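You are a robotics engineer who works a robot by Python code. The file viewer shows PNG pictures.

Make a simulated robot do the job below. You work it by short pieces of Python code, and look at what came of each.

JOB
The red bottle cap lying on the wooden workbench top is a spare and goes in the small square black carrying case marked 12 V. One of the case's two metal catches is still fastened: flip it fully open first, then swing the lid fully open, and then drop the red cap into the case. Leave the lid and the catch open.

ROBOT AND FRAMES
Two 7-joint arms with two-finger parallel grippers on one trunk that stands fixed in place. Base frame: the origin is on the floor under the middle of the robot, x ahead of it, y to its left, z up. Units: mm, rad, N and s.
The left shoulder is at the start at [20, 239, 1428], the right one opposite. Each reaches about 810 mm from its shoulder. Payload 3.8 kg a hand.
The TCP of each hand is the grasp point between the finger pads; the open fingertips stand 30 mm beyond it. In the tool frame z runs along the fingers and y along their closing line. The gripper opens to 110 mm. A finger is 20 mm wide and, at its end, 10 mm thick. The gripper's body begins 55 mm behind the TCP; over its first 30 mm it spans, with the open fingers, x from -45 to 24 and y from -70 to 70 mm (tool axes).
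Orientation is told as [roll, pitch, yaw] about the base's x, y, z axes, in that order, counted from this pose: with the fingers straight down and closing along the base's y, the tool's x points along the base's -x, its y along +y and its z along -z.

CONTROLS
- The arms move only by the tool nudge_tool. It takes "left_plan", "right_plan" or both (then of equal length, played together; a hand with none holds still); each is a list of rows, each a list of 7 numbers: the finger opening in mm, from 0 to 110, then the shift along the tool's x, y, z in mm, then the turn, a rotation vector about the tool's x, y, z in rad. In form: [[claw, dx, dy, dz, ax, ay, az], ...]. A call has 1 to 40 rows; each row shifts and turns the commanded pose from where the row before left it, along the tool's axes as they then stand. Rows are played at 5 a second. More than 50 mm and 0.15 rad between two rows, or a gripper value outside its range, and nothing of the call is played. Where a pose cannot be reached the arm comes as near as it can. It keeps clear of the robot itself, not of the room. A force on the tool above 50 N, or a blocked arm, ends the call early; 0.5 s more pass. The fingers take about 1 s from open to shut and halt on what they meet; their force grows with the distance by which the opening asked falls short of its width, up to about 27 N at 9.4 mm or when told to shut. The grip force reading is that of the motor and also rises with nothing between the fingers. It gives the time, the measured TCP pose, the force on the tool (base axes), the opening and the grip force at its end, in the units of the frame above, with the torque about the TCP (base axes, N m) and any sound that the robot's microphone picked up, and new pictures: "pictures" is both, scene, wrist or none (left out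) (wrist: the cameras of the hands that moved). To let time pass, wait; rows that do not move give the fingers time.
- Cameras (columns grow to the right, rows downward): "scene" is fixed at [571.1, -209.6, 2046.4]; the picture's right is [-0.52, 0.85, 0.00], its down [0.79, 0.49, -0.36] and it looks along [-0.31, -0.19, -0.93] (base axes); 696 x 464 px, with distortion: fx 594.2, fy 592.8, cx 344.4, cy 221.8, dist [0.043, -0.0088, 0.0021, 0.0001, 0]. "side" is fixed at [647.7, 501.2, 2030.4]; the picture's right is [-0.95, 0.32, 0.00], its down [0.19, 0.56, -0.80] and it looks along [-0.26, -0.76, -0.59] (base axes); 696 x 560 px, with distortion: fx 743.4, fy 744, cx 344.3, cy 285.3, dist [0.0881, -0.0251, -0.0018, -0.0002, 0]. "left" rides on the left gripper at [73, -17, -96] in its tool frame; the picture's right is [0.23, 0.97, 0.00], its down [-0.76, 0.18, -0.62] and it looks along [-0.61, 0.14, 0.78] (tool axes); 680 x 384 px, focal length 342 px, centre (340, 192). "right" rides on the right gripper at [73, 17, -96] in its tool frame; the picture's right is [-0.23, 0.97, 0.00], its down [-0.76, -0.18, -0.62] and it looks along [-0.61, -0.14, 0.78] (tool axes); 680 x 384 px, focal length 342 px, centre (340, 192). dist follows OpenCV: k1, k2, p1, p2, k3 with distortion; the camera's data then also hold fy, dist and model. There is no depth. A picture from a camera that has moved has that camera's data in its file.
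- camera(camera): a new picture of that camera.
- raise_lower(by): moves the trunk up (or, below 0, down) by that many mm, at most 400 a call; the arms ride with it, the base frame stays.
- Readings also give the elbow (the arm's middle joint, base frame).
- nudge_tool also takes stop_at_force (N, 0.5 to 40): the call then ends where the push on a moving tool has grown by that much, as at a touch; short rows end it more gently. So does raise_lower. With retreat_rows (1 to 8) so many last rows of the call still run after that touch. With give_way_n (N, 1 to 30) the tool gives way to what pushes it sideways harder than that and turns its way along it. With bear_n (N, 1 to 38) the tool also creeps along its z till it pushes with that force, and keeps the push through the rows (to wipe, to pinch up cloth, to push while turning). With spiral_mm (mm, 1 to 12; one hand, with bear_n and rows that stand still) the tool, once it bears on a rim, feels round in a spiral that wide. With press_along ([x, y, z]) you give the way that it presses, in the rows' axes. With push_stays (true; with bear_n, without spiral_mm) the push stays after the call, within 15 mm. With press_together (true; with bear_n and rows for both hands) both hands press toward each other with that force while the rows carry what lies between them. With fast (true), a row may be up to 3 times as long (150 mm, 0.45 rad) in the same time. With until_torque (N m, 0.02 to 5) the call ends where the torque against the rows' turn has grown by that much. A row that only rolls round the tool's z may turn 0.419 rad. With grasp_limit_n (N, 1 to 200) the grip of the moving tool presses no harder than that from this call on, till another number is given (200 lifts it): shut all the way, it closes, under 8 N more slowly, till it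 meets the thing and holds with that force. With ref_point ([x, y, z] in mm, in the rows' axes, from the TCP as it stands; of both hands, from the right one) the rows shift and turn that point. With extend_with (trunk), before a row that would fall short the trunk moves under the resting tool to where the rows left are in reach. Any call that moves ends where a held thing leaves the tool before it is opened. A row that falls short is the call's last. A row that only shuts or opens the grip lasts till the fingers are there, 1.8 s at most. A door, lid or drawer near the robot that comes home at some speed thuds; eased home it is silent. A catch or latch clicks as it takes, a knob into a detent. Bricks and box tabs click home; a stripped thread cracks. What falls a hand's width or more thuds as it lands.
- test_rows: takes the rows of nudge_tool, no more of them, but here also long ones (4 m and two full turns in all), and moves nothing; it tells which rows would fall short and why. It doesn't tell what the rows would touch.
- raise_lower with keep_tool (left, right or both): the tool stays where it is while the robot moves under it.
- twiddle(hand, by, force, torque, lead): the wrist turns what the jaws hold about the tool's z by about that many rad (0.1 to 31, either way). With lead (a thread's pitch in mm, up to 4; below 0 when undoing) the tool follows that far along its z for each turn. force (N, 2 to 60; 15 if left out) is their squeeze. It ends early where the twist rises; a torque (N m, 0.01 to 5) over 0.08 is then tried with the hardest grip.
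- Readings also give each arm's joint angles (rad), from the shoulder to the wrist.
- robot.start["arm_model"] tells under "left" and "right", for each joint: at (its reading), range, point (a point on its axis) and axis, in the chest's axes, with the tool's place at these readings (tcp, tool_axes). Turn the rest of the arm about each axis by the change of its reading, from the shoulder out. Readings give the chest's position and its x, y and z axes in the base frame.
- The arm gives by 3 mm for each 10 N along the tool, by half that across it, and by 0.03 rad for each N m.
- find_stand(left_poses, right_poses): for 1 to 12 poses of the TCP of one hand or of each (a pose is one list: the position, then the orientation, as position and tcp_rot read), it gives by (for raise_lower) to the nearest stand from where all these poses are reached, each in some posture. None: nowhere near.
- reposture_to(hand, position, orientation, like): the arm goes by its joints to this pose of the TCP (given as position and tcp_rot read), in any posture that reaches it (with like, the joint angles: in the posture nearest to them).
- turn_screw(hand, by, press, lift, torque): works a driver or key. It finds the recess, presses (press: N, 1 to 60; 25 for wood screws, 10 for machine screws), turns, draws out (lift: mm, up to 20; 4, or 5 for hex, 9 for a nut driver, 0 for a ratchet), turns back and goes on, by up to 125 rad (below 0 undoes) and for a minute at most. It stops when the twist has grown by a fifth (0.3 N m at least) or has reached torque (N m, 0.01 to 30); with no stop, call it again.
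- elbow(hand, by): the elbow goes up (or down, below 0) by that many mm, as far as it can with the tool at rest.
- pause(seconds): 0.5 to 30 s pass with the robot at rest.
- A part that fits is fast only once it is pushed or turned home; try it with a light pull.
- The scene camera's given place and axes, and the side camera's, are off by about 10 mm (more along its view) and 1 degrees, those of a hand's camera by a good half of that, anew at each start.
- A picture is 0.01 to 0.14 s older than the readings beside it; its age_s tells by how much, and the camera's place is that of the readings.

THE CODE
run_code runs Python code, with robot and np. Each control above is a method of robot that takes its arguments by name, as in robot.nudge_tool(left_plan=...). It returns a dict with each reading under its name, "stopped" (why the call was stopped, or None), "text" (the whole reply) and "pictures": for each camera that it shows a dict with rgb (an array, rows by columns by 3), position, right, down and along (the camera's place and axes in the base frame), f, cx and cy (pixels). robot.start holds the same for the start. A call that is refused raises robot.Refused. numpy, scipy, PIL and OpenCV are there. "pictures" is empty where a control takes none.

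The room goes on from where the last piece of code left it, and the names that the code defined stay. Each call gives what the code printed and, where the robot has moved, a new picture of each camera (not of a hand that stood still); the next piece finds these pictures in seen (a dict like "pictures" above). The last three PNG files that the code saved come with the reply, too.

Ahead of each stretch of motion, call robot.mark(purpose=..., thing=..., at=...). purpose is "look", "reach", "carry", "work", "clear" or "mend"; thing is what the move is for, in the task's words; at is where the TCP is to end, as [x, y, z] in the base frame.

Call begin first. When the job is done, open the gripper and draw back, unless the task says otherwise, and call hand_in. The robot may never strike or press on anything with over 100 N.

Request:
begin()

```text
The code runs in /workdir/runs/start0.
clock: 0.0
left_position: [289.0, -39.6, 1459.5]
left_tcp_rot: [0.001, -0.001, 0.0]
left_wrist_force: [-0.3, 0.0, -0.2]
left_torque: [0.0, 0.03, -0.01]
left_width: 110.1
left_gripper_force: 0.0
left_joint angles: [2.093, 0.14, -1.396, 1.738, -1.014, 1.703, -1.457]
left_elbow: [297.1, 252.9, 1595.4]
right_position: [335.0, -473.8, 1383.2]
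right_tcp_rot: [0.0, 0.0, 0.0]
right_wrist_force: [0.3, -0.6, 0.7]
right_torque: [0.0, 0.05, 0.0]
right_width: 109.8
right_gripper_force: 0.2
right_joint angles: [0.044, 1.902, 0.147, 1.862, -1.197, 1.649, -2.819]
right_elbow: [43.3, -540.7, 1539.4]
trunk travel left (down, up): [-525.0, 45.0]
chest position: [1.1, -1.0, 1428.3]
chest axes: [[1.0, 0.0, 0.0], [0.0, 1.0, 0.0], [0.0, 0.0, 1.0]]
at 0 s; pictures: scene, right, left, side
```

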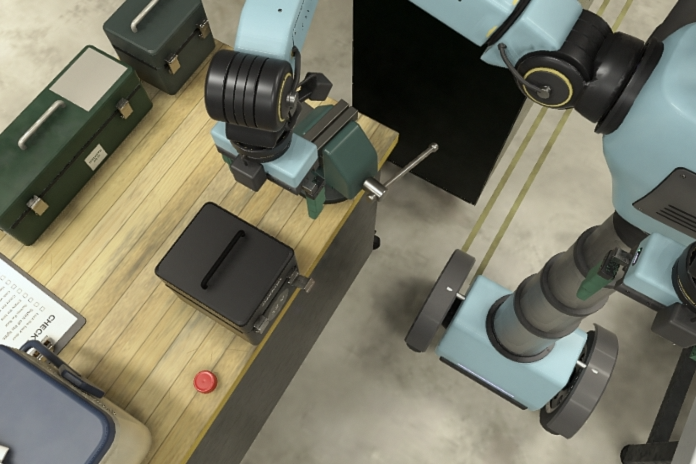

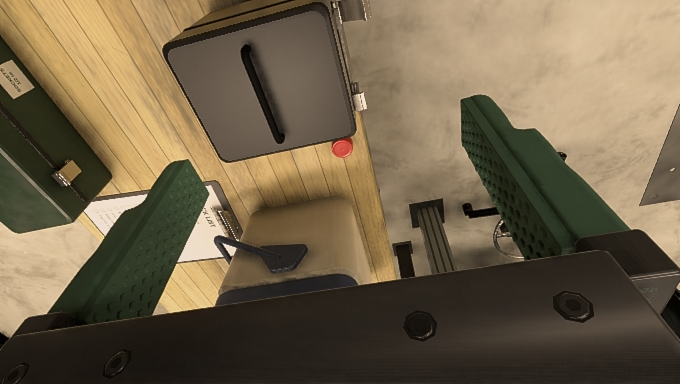

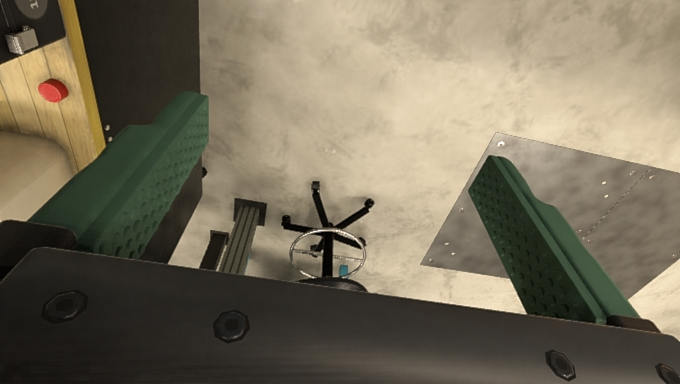

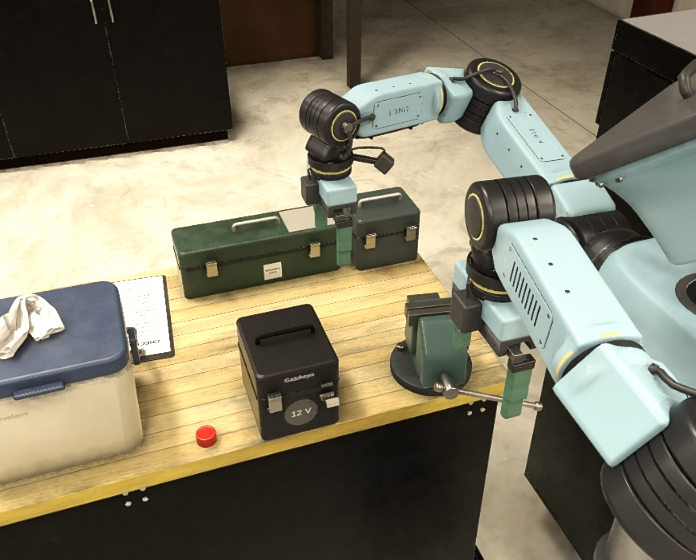

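```python
import numpy as np, cv2
from PIL import Image
S=robot.start
print(S.keys())
for k,p in S['pictures'].items():
    print(k,{a:(b if a!='rgb' else b.shape) for a,b in p.items()})
print(S['arm_model'])
def crop(p,box,scale,name):
    im=Image.fromarray(p['rgb'] if isinstance(p,dict) else p).crop(box)
    im=im.resize((im.width*scale,im.height*scale),Image.BICUBIC); im.save(name)
P=S['pictures']
crop(P['side'],(180,280,380,460),5,'a.png')
crop(P['scene'],(140,190,340,410),5,'b.png')
crop(P['right'],(150,0,400,180),5,'c.png')
```

```text
dict_keys(['stopped', 'text', 'clock', 'left_position', 'left_tcp_rot', 'left_wrist_force', 'left_torque', 'left_width', 'left_gripper_force', 'left_joint angles', 'left_elbow', 'right_position', 'right_tcp_rot', 'right_wrist_force', 'right_torque', 'right_width', 'right_gripper_force', 'right_joint angles', 'right_elbow', 'trunk travel left (down, up)', 'chest position', 'chest axes', 'pictures', 'arm_model'])
scene {'position': array([ 571.1, -209.6, 2046.4]), 'right': array([-0.5228,  0.8525,  0.    ]), 'down': array([ 0.7941,  0.487 , -0.3636]), 'along': array([-0.3099, -0.1901, -0.9316]), 'f': 594.2, 'cx': 344.4, 'cy': 221.8, 'fy': 592.8, 'dist': array([ 0.043 , -0.0088,  0.0021,  0.0001,  0.    ]), 'model': 'radial', 'age_s': 0.057, 'rgb': (464, 696, 3)}
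right {'position': array([ 261.7, -455.1, 1478.1]), 'right': array([0.2269, 0.9739, 0.0011]), 'down': array([ 0.7605, -0.1778,  0.6246]), 'along': array([ 0.6085, -0.1408, -0.7809]), 'f': 342.1, 'cx': 340.0, 'cy': 192.0, 'age_s': 0.045, 'rgb': (384, 680, 3)}
left {'position': array([ 216.7,  -54.8, 1554.9]), 'right': array([-2.296e-01,  9.733e-01, -4.000e-04]), 'down': array([0.7606, 0.1797, 0.6238]), 'along': array([ 0.6072,  0.1429, -0.7815]), 'f': 342.1, 'cx': 340.0, 'cy': 192.0, 'age_s': 0.017, 'rgb': (384, 680, 3)}
side {'position': array([ 647.7,  501.2, 2030.4]), 'right': array([-0.948 ,  0.3183,  0.    ]), 'down': array([ 0.1892,  0.5635, -0.8041]), 'along': array([-0.256 , -0.7623, -0.5945]), 'f': 743.4, 'cx': 344.3, 'cy': 285.3, 'fy': 744.0, 'dist': array([ 0.0881, -0.0251, -0.0018, -0.0002,  0.    ]), 'model': 'radial', 'age_s': 0.081, 'rgb': (560, 696, 3)}
{'left': {'at': [2.093, 0.13928, -1.39574, 1.73887, -1.01404, 1.70431, -1.45665], 'range': [[-1.15192, 2.96706], [-0.40143, 2.56563], [-2.56563, 2.56563], [0.03491, 2.51327], [-2.86234, 2.86234], [-2.00713, 2.00713], [-3.00197, 3.00197]], 'point': [[20.0, 169.8, 0.0], [20.0, 238.8, 0.0], [103.0, 252.2, 47.8], [297.7, 254.7, 165.7], [312.2, 160.2, 193.9], [289.4, -39.1, 221.0], [289.4, -39.1, 166.0]], 'axis': [[0.0, -1.0, 0.0], [-0.4988, 0.0, 0.8667], [-0.8583, -0.1389, -0.494], [0.5121, -0.1725, -0.8414], [0.1123, 0.9847, -0.1335], [0.9936, -0.1133, 0.0], [0.0, 0.0004, 1.0]], 'slides': [False, False, False, False, False, False, False], 'tcp': [289.4, -39.1, 31.0], 'tool_axes': [[-1.0, -0.0006, 0.0], [-0.0006, 1.0, -0.0004], [0.0, -0.0004, -1.0]]}, 'right': {'at': [0.04276, 1.90293, 0.14678, 1.86157, -1.19677, 1.64986, -2.81906], 'range': [[-1.15192, 2.96706], [-0.40143, 2.56563], [-2.56563, 2.56563], [0.03491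, 2.51327], [-2.86234, 2.86234], [-2.00713, 2.00713], [-3.00197, 3.00197]], 'point': [[20.0, -169.8, 0.0], [20.0, -238.8, 0.0], [18.7, -330.2, 31.5], [44.6, -542.2, 110.4], [142.5, -538.4, 128.7], [333.8, -474.3, 144.8], [333.8, -474.3, 89.8]], 'axis': [[0.0, -1.0, 0.0], [-0.9991, 0.0, -0.0428], [-0.0139, -0.9453, 0.3258], [-0.1861, 0.3226, 0.9281], [0.9452, 0.3167, 0.0794], [-0.3177, 0.9482, 0.0003], [0.0003, 0.0004, -1.0]], 'slides': [False, False, False, False, False, False, False], 'tcp': [333.9, -474.2, -45.2], 'tool_axes': [[-1.0, -0.0008, -0.0003], [-0.0008, 1.0, 0.0004], [0.0003, 0.0004, -1.0]]}}
at 0 s; pictures: a.png, b.png, c.png
```

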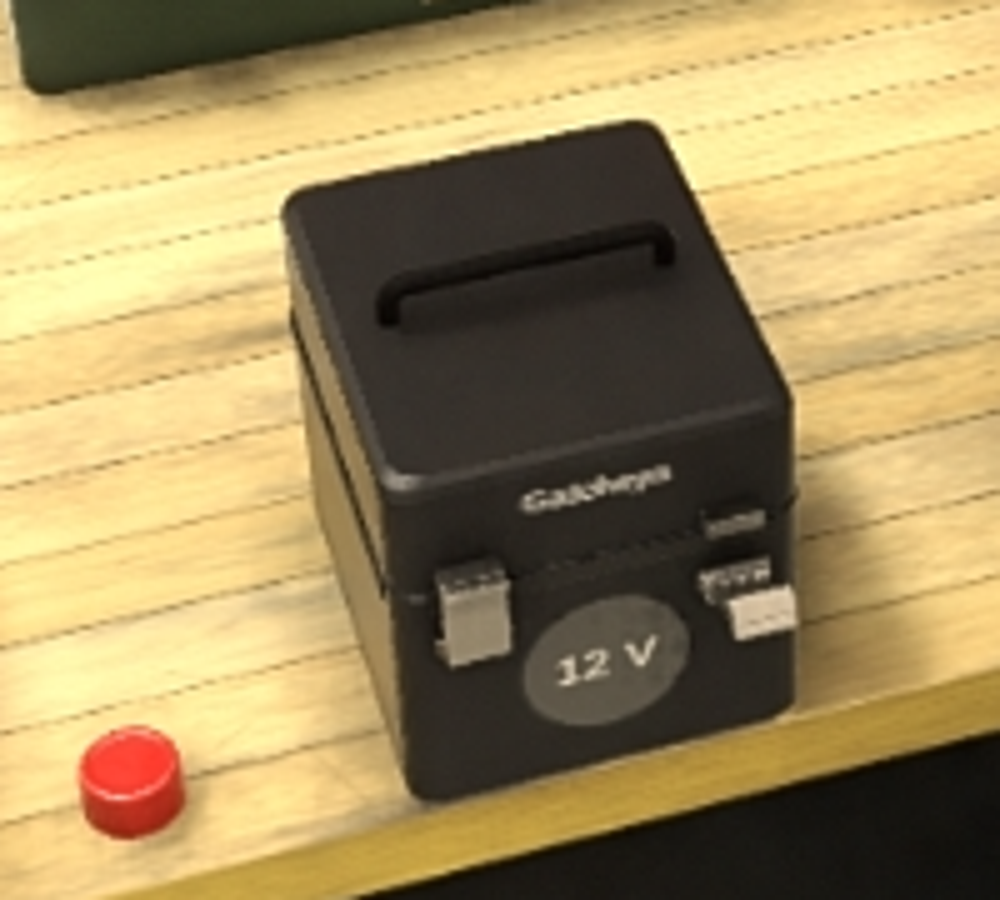

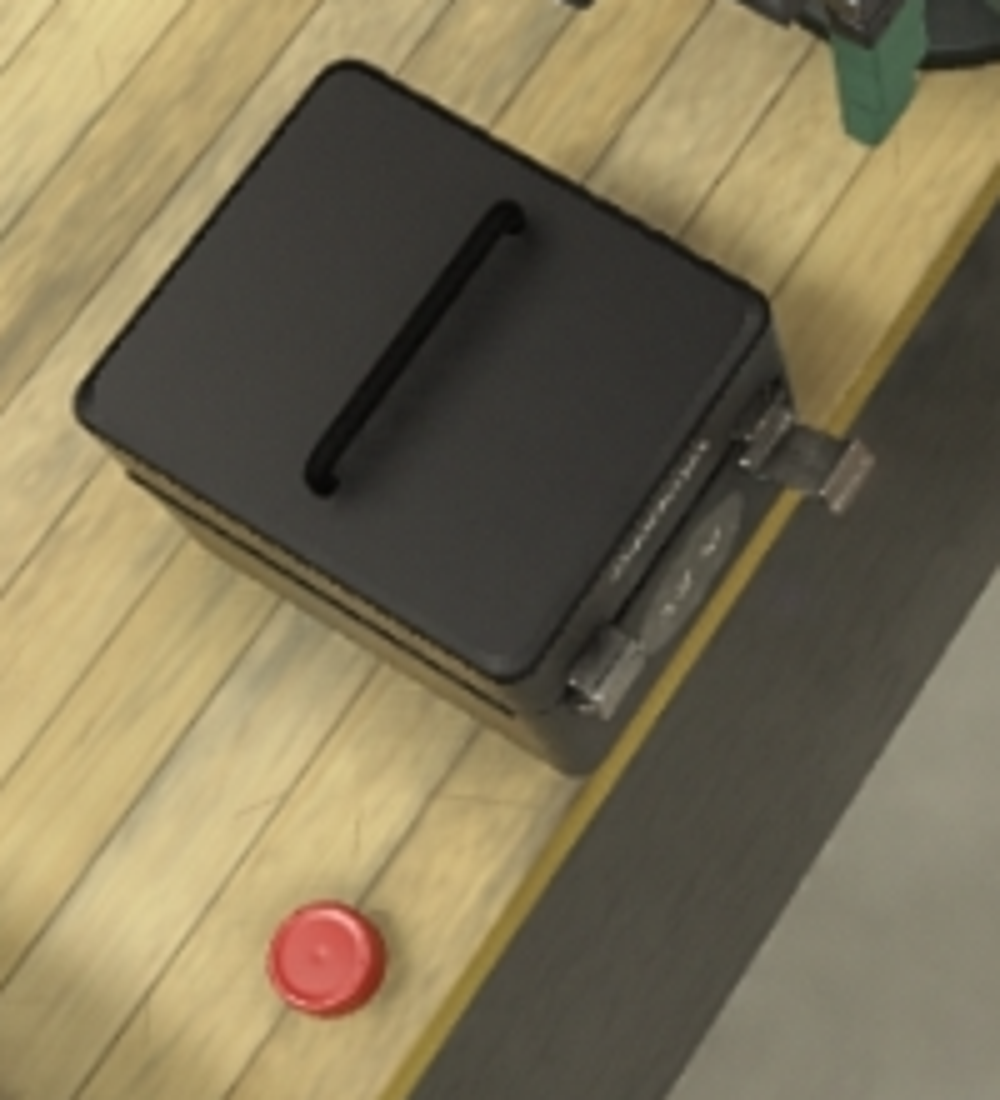

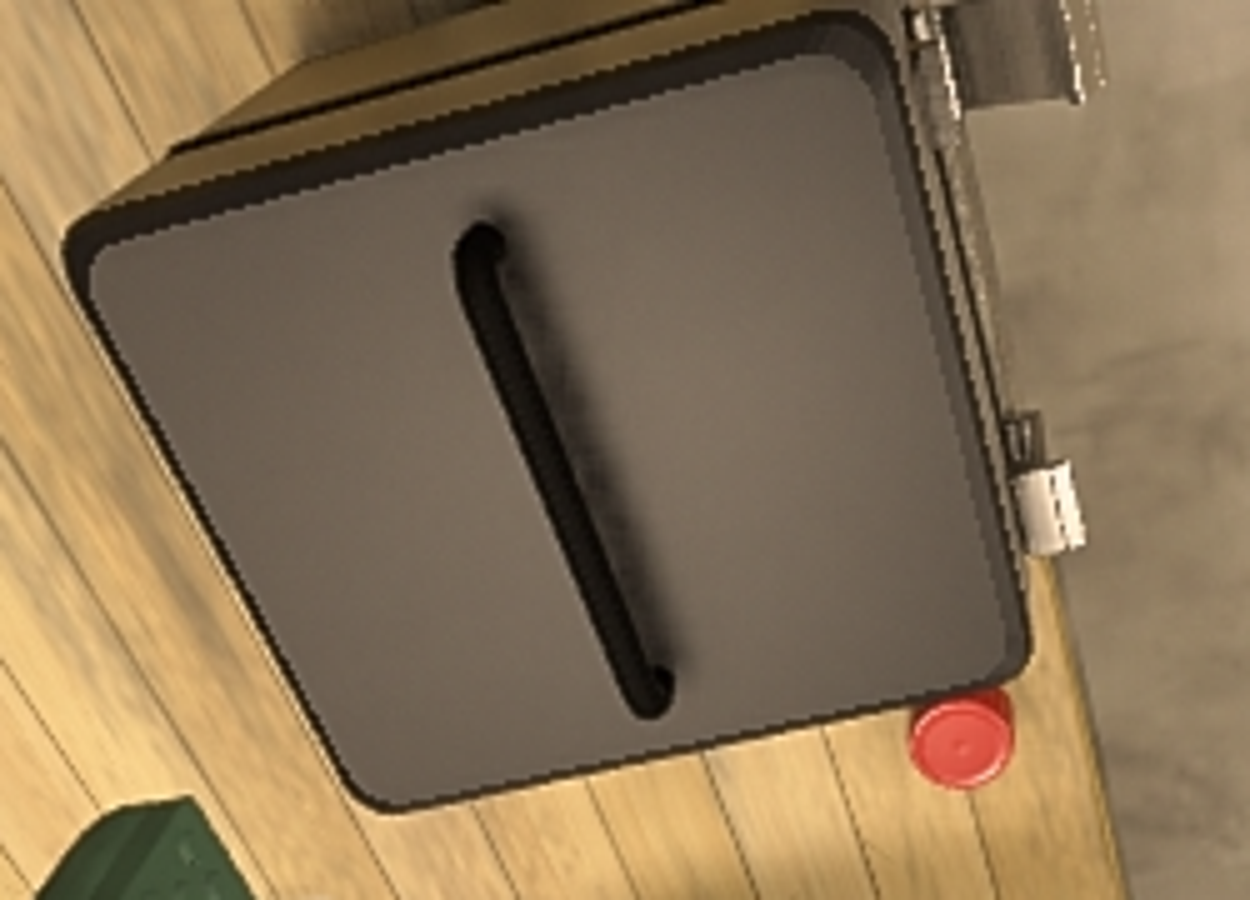

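```python
from scipy.spatial.transform import Rotation as Rot
from scipy.optimize import least_squares
def Kd(p):
    K=np.array([[p['f'],0,p['cx']],[0,p.get('fy',p['f']),p['cy']],[0,0,1.]])
    return K,np.array(p.get('dist',np.zeros(5)),float)
def Rc(p):
    M=np.array([p['right'],p['down'],p['along']],float)
    U,_,Vt=np.linalg.svd(M); return U@Vt
def ray(p,uv):
    K,d=Kd(p)
    n=cv2.undistortPoints(np.array([[uv]],float),K,d)[0,0]
    v=Rc(p).T@np.array([n[0],n[1],1.]); return np.array(p['position'],float),v/np.linalg.norm(v)
def proj(p,X):
    K,d=Kd(p); X=np.atleast_2d(np.array(X,float))
    Xc=(X-p['position'])@Rc(p).T
    return cv2.projectPoints(Xc,np.zeros(3),np.zeros(3),K,d)[0][:,0,:]
def tri(obs):
    A=np.zeros((3,3));b=np.zeros(3);rs=[]
    for p,uv in obs:
        o,v=ray(p,uv);M=np.eye(3)-np.outer(v,v);A+=M;b+=M@o;rs.append((o,M))
    X=np.linalg.solve(A,b)
    return X,[round(float(np.linalg.norm(M@(X-o))),1) for o,M in rs]
def onz(p,uv,z):
    o,v=ray(p,uv);return o+v*(z-o[2])/v[2]
def onplane(p,uv,pt,n):
    o,v=ray(p,uv);n=np.array(n,float);return o+v*((np.array(pt)-o)@n)/(v@n)
np.set_printoptions(precision=1,suppress=True)
def avg(cam,n=6):
    ps=[robot.camera(camera=cam)['pictures'][cam] for i in range(n)]
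    q=dict(ps[0]);q['rgb']=np.mean([p['rgb'].astype(float) for p in ps],0).round().astype(np.uint8);return q
P0={c:avg(c) for c in ['scene','side','left','right']}
def un(box,s,uv): return (box[0]+(uv[0]+.5)/s-.5,box[1]+(uv[1]+.5)/s-.5)
sd=lambda u,v:(P0['side'],un((180,280),5,(u,v)))
sc=lambda u,v:(P0['scene'],un((140,190),5,(u,v)))
rt=lambda u,v:(P0['right'],un((150,0),5,(u,v)))
print('cap',tri([sd(131,762),sc(322,957),rt(960,745)]))
print('cap l',tri([sd(131,762),sc(322,957),rt(960,745),(P0['left'],(51,91))]))
print('handle far x',tri([sd(388,295),sc(318,470),rt(648,698)]))
print('handle near x',tri([sd(662,232),sc(506,212),rt(477,250)]))
print('FL',tri([sd(395,480),sc(510,675),rt(1015,665)]))
print('FR',tri([sd(785,395),sc(762,305),rt(865,30)]))
print('BL',tri([sd(290,198),sc(82,408),rt(378,805)]))
print('BR',tri([sd(650,124),sc(345,66),rt(72,240)]))
print('catch top',tri([sd(475,577),sc(615,675),rt(1060,505)]))
def g(im,gam=0.6): return (255*(im/255.)**gam).astype(np.uint8)
crop(g(P0['side']['rgb']),(250,370,350,440),11,'a.png')
crop(g(P0['scene']['rgb']),(235,255,325,350),11,'b.png')
crop(g(P0['left']['rgb']),(0,0,110,120),9,'c.png')
```

```text
cap (array([ 588.4, -511.9,  943. ]), [10.7, 24.1, 15.7])
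cap l (array([ 586.7, -513.9,  942.7]), [9.1, 26.4, 13.2, 6.8])
handle far x (array([ 461.9, -564.2, 1102.8]), [9.6, 22.2, 15.3])
handle near x (array([ 353.6, -562.2, 1107. ]), [9.5, 23.0, 16.5])
FL (array([ 482.3, -475.2, 1089.3]), [12.1, 23.2, 14.7])
FR (array([ 333.4, -474.5, 1090.6]), [10.3, 23.0, 15.5])
BL (array([ 482.7, -648.3, 1091.8]), [8.8, 22.9, 16.5])
BR (array([ 334.8, -644.5, 1098.1]), [6.5, 23.4, 19.0])
catch top (array([ 459.8, -456.1, 1050.8]), [12.4, 24.7, 15.8])
at 0 s; pictures: a.png, b.png, c.png
```

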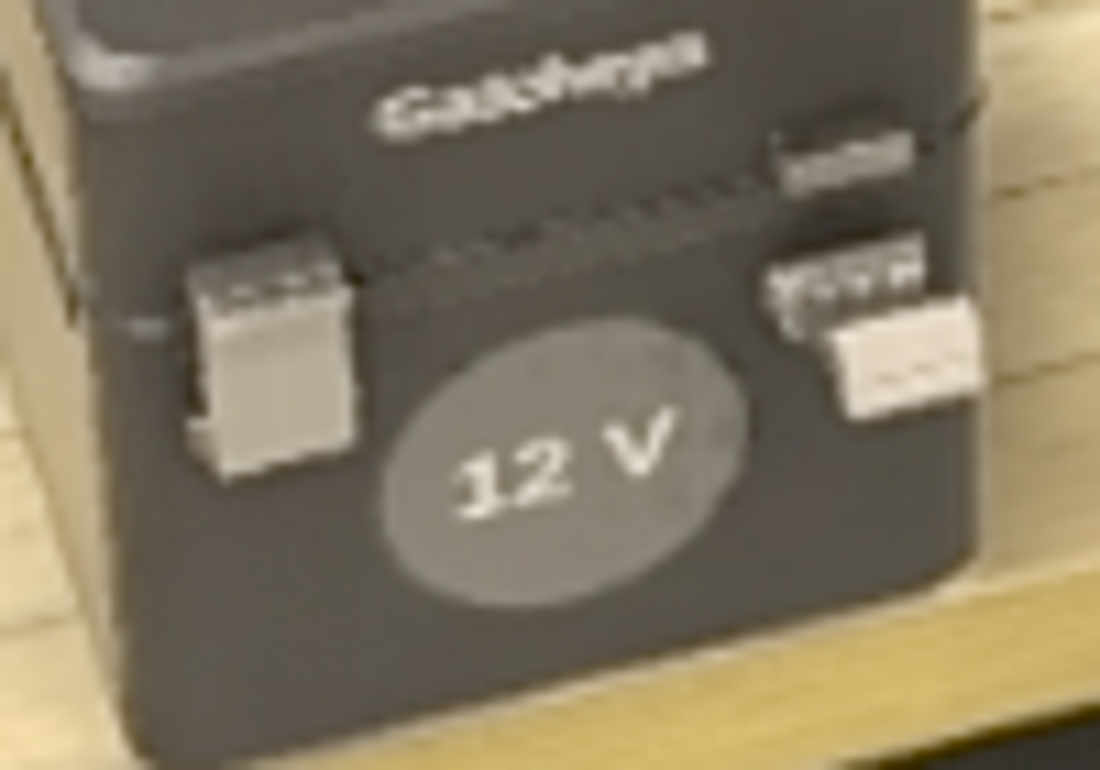

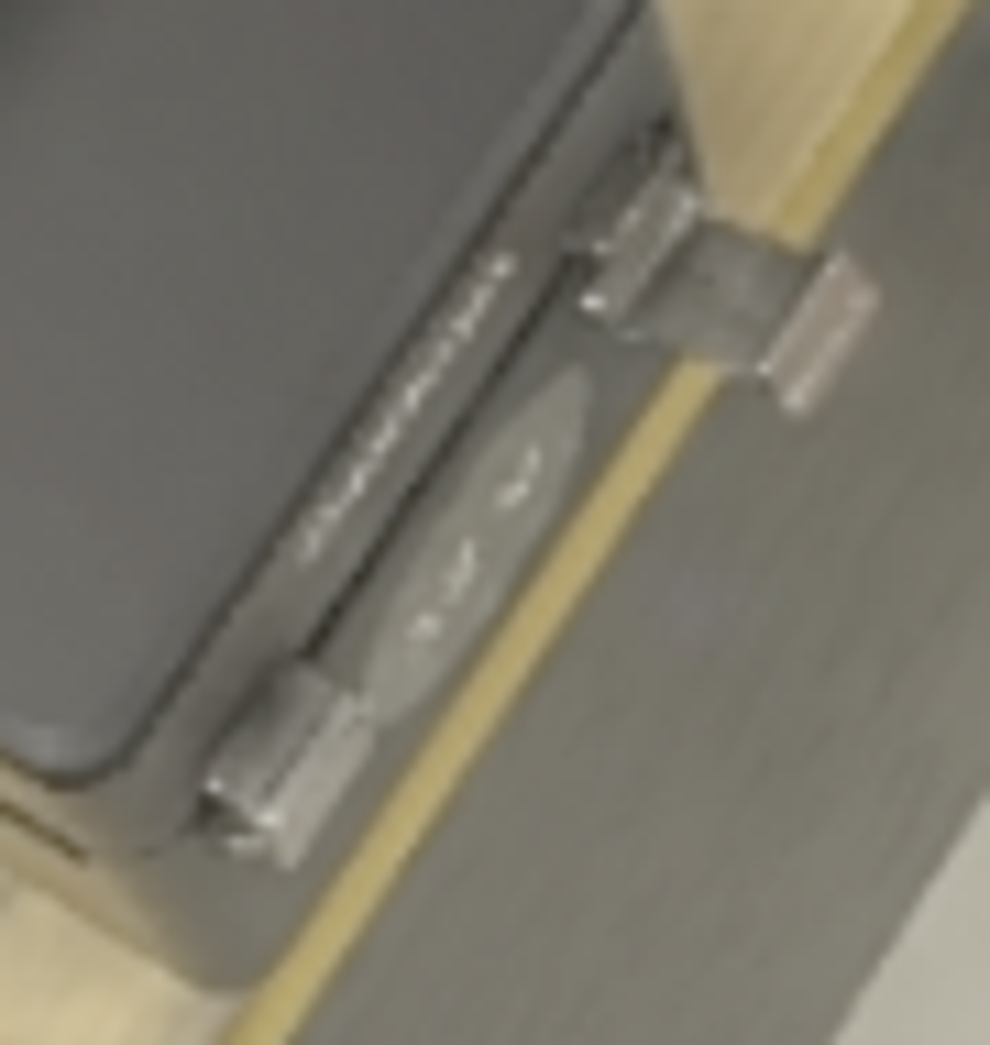

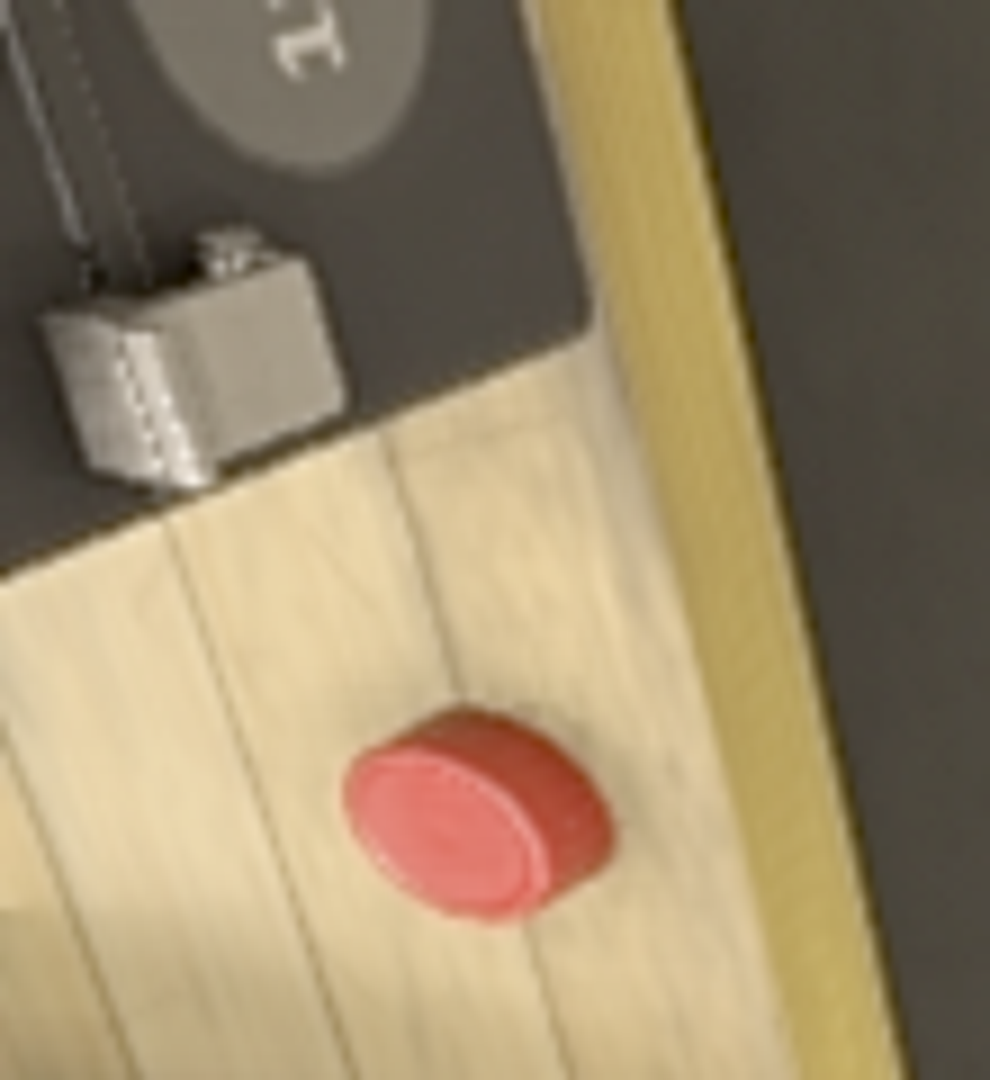

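```python
from PIL import ImageDraw
R0=np.diag([-1.,1,-1])
def Rtool(rpy): return Rot.from_euler('xyz',rpy).as_matrix()@R0
def rpy_of(R): return Rot.from_matrix(R@R0).as_euler('xyz')
def view(p,box,s,name,pts=None,gam=0.7,grid=None,lines=None):
    im=Image.fromarray(g(p['rgb'],gam)).crop(box); im=im.resize((im.width*s,im.height*s),Image.BICUBIC)
    d=ImageDraw.Draw(im)
    f=lambda uv:((uv[0]-box[0]+.5)*s-.5,(uv[1]-box[1]+.5)*s-.5)
    if pts is not None:
        for i,uv in enumerate(pts):
            x,y=f(uv); d.ellipse([x-3,y-3,x+3,y+3],outline=(255,0,255)); d.text((x+4,y+2),str(i),fill=(0,255,255))
    if lines is not None:
        for L in lines: d.line([f(uv) for uv in L],fill=(0,255,255))
    if name: im.save(name)
    return im
Rr=Rtool(S['right_tcp_rot']);pr=np.array(S['right_position'])
tips=np.array([[x,y,z] for y in(-55,55) for z in (30,0) for x in (-10,10)])
uv=proj(P0['right'],pr+tips@Rr.T);print(uv)
view(P0['right'],(40,60,680,340),2,'a.png',uv)
Rl=Rtool(S['left_tcp_rot']);pl=np.array(S['left_position'])
tp=np.array([[x,y,30] for y in(-65,-55,55,65) for x in (-10,10)])
allp=np.vstack([pr+tp@Rr.T,pl+tp@Rl.T])
view(P0['side'],(300,180,560,440),4,'b.png',proj(P0['side'],allp))
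view(P0['scene'],(200,130,696,330),3,'c.png',proj(P0['scene'],allp))
```

```text
[[225.6 188.6]
 [205.5 152.8]
 [205.9 235.5]
 [180.  197.5]
 [469.3 141.5]
 [469.5  97.1]
 [494.8 185.2]
 [497.8 136. ]]
at 0 s; pictures: a.png, b.png, c.png
```

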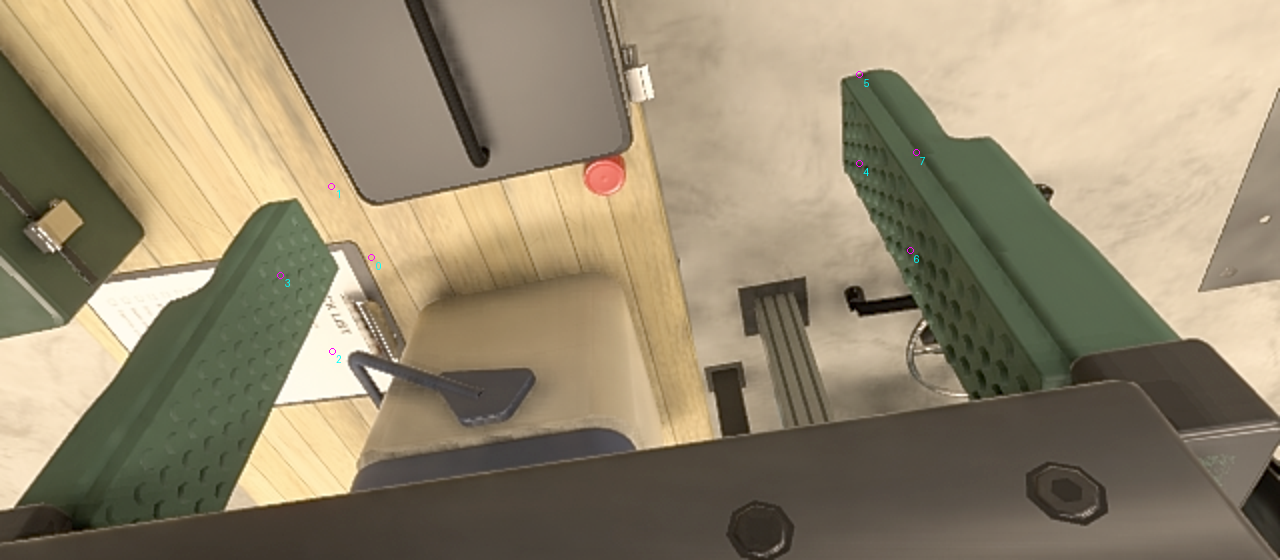

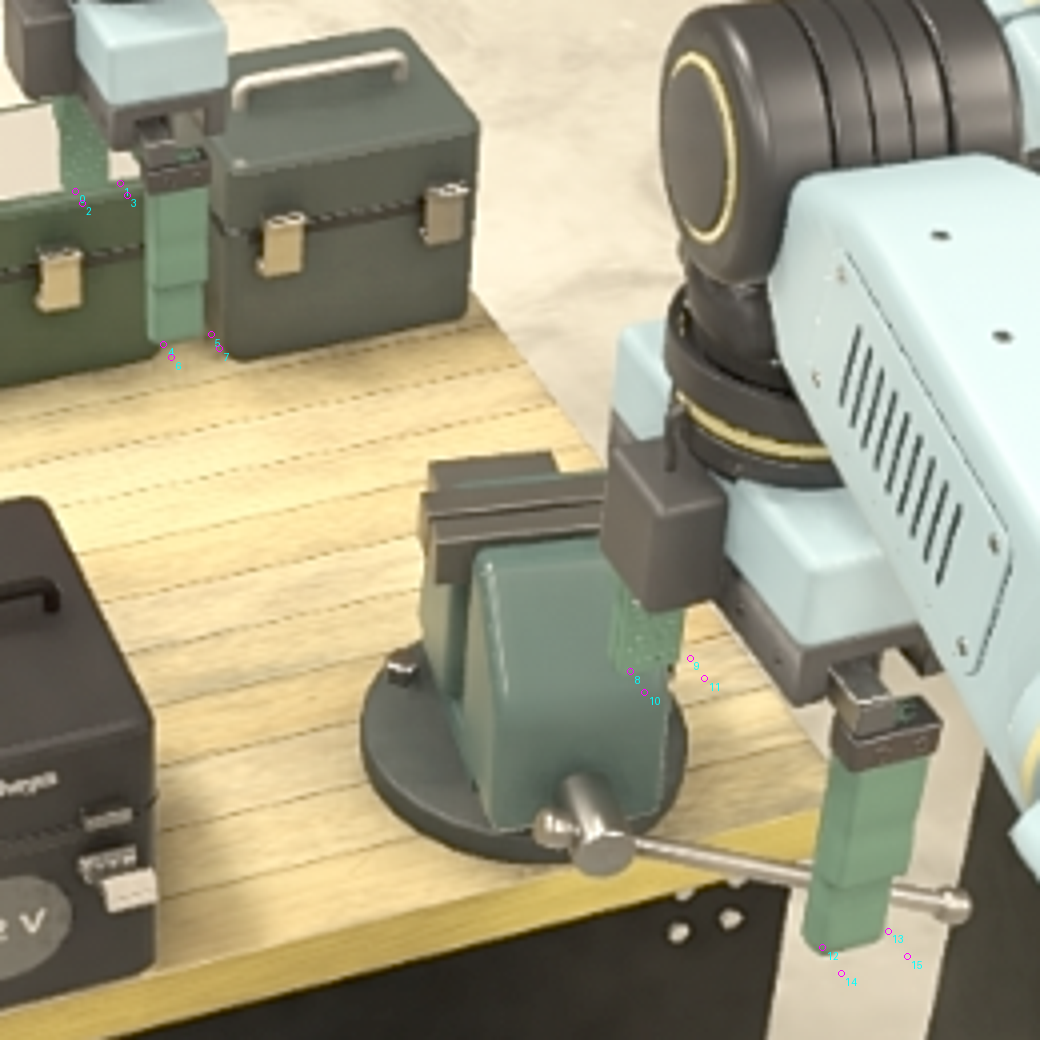

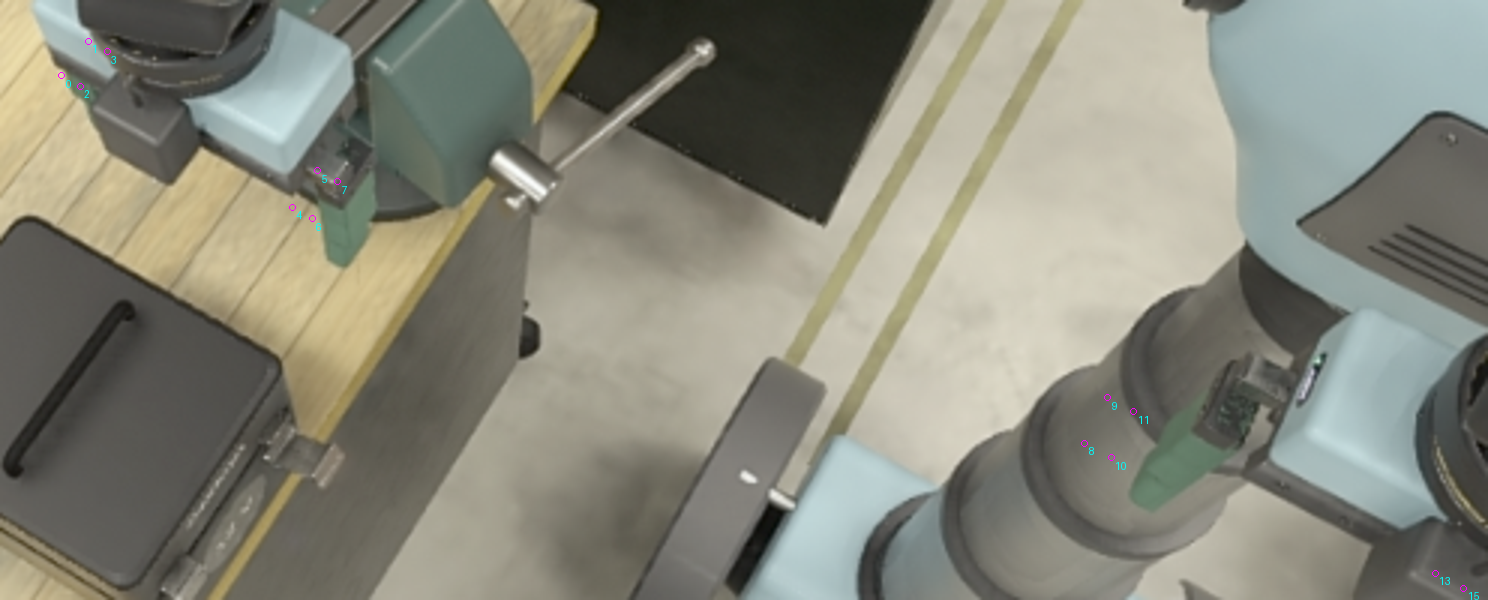

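```python
def sheet(items,name,cols=3):
    ims=[view(p,(u-r,v-r,u+r,v+r),int(240/r),None,pts=pts) for p,u,v,r,pts in items]
    W=480;rows=(len(ims)+cols-1)//cols
    out=Image.new('RGB',(W*cols,W*rows))
    for i,im in enumerate(ims): out.paste(im,((i%cols)*W,(i//cols)*W))
    out.save(name)
sheet([(P0['right'],190,180,30,None),(P0['right'],475,120,30,None),(P0['left'],195,120,30,None),(P0['left'],490,180,30,None)],'a.png',2)
view(P0['side'],(0,160,450,530),3,'b.png')
view(P0['scene'],(0,0,450,464),3,'c.png')
```

```text
at 0 s; pictures: a.png, b.png, c.png
```

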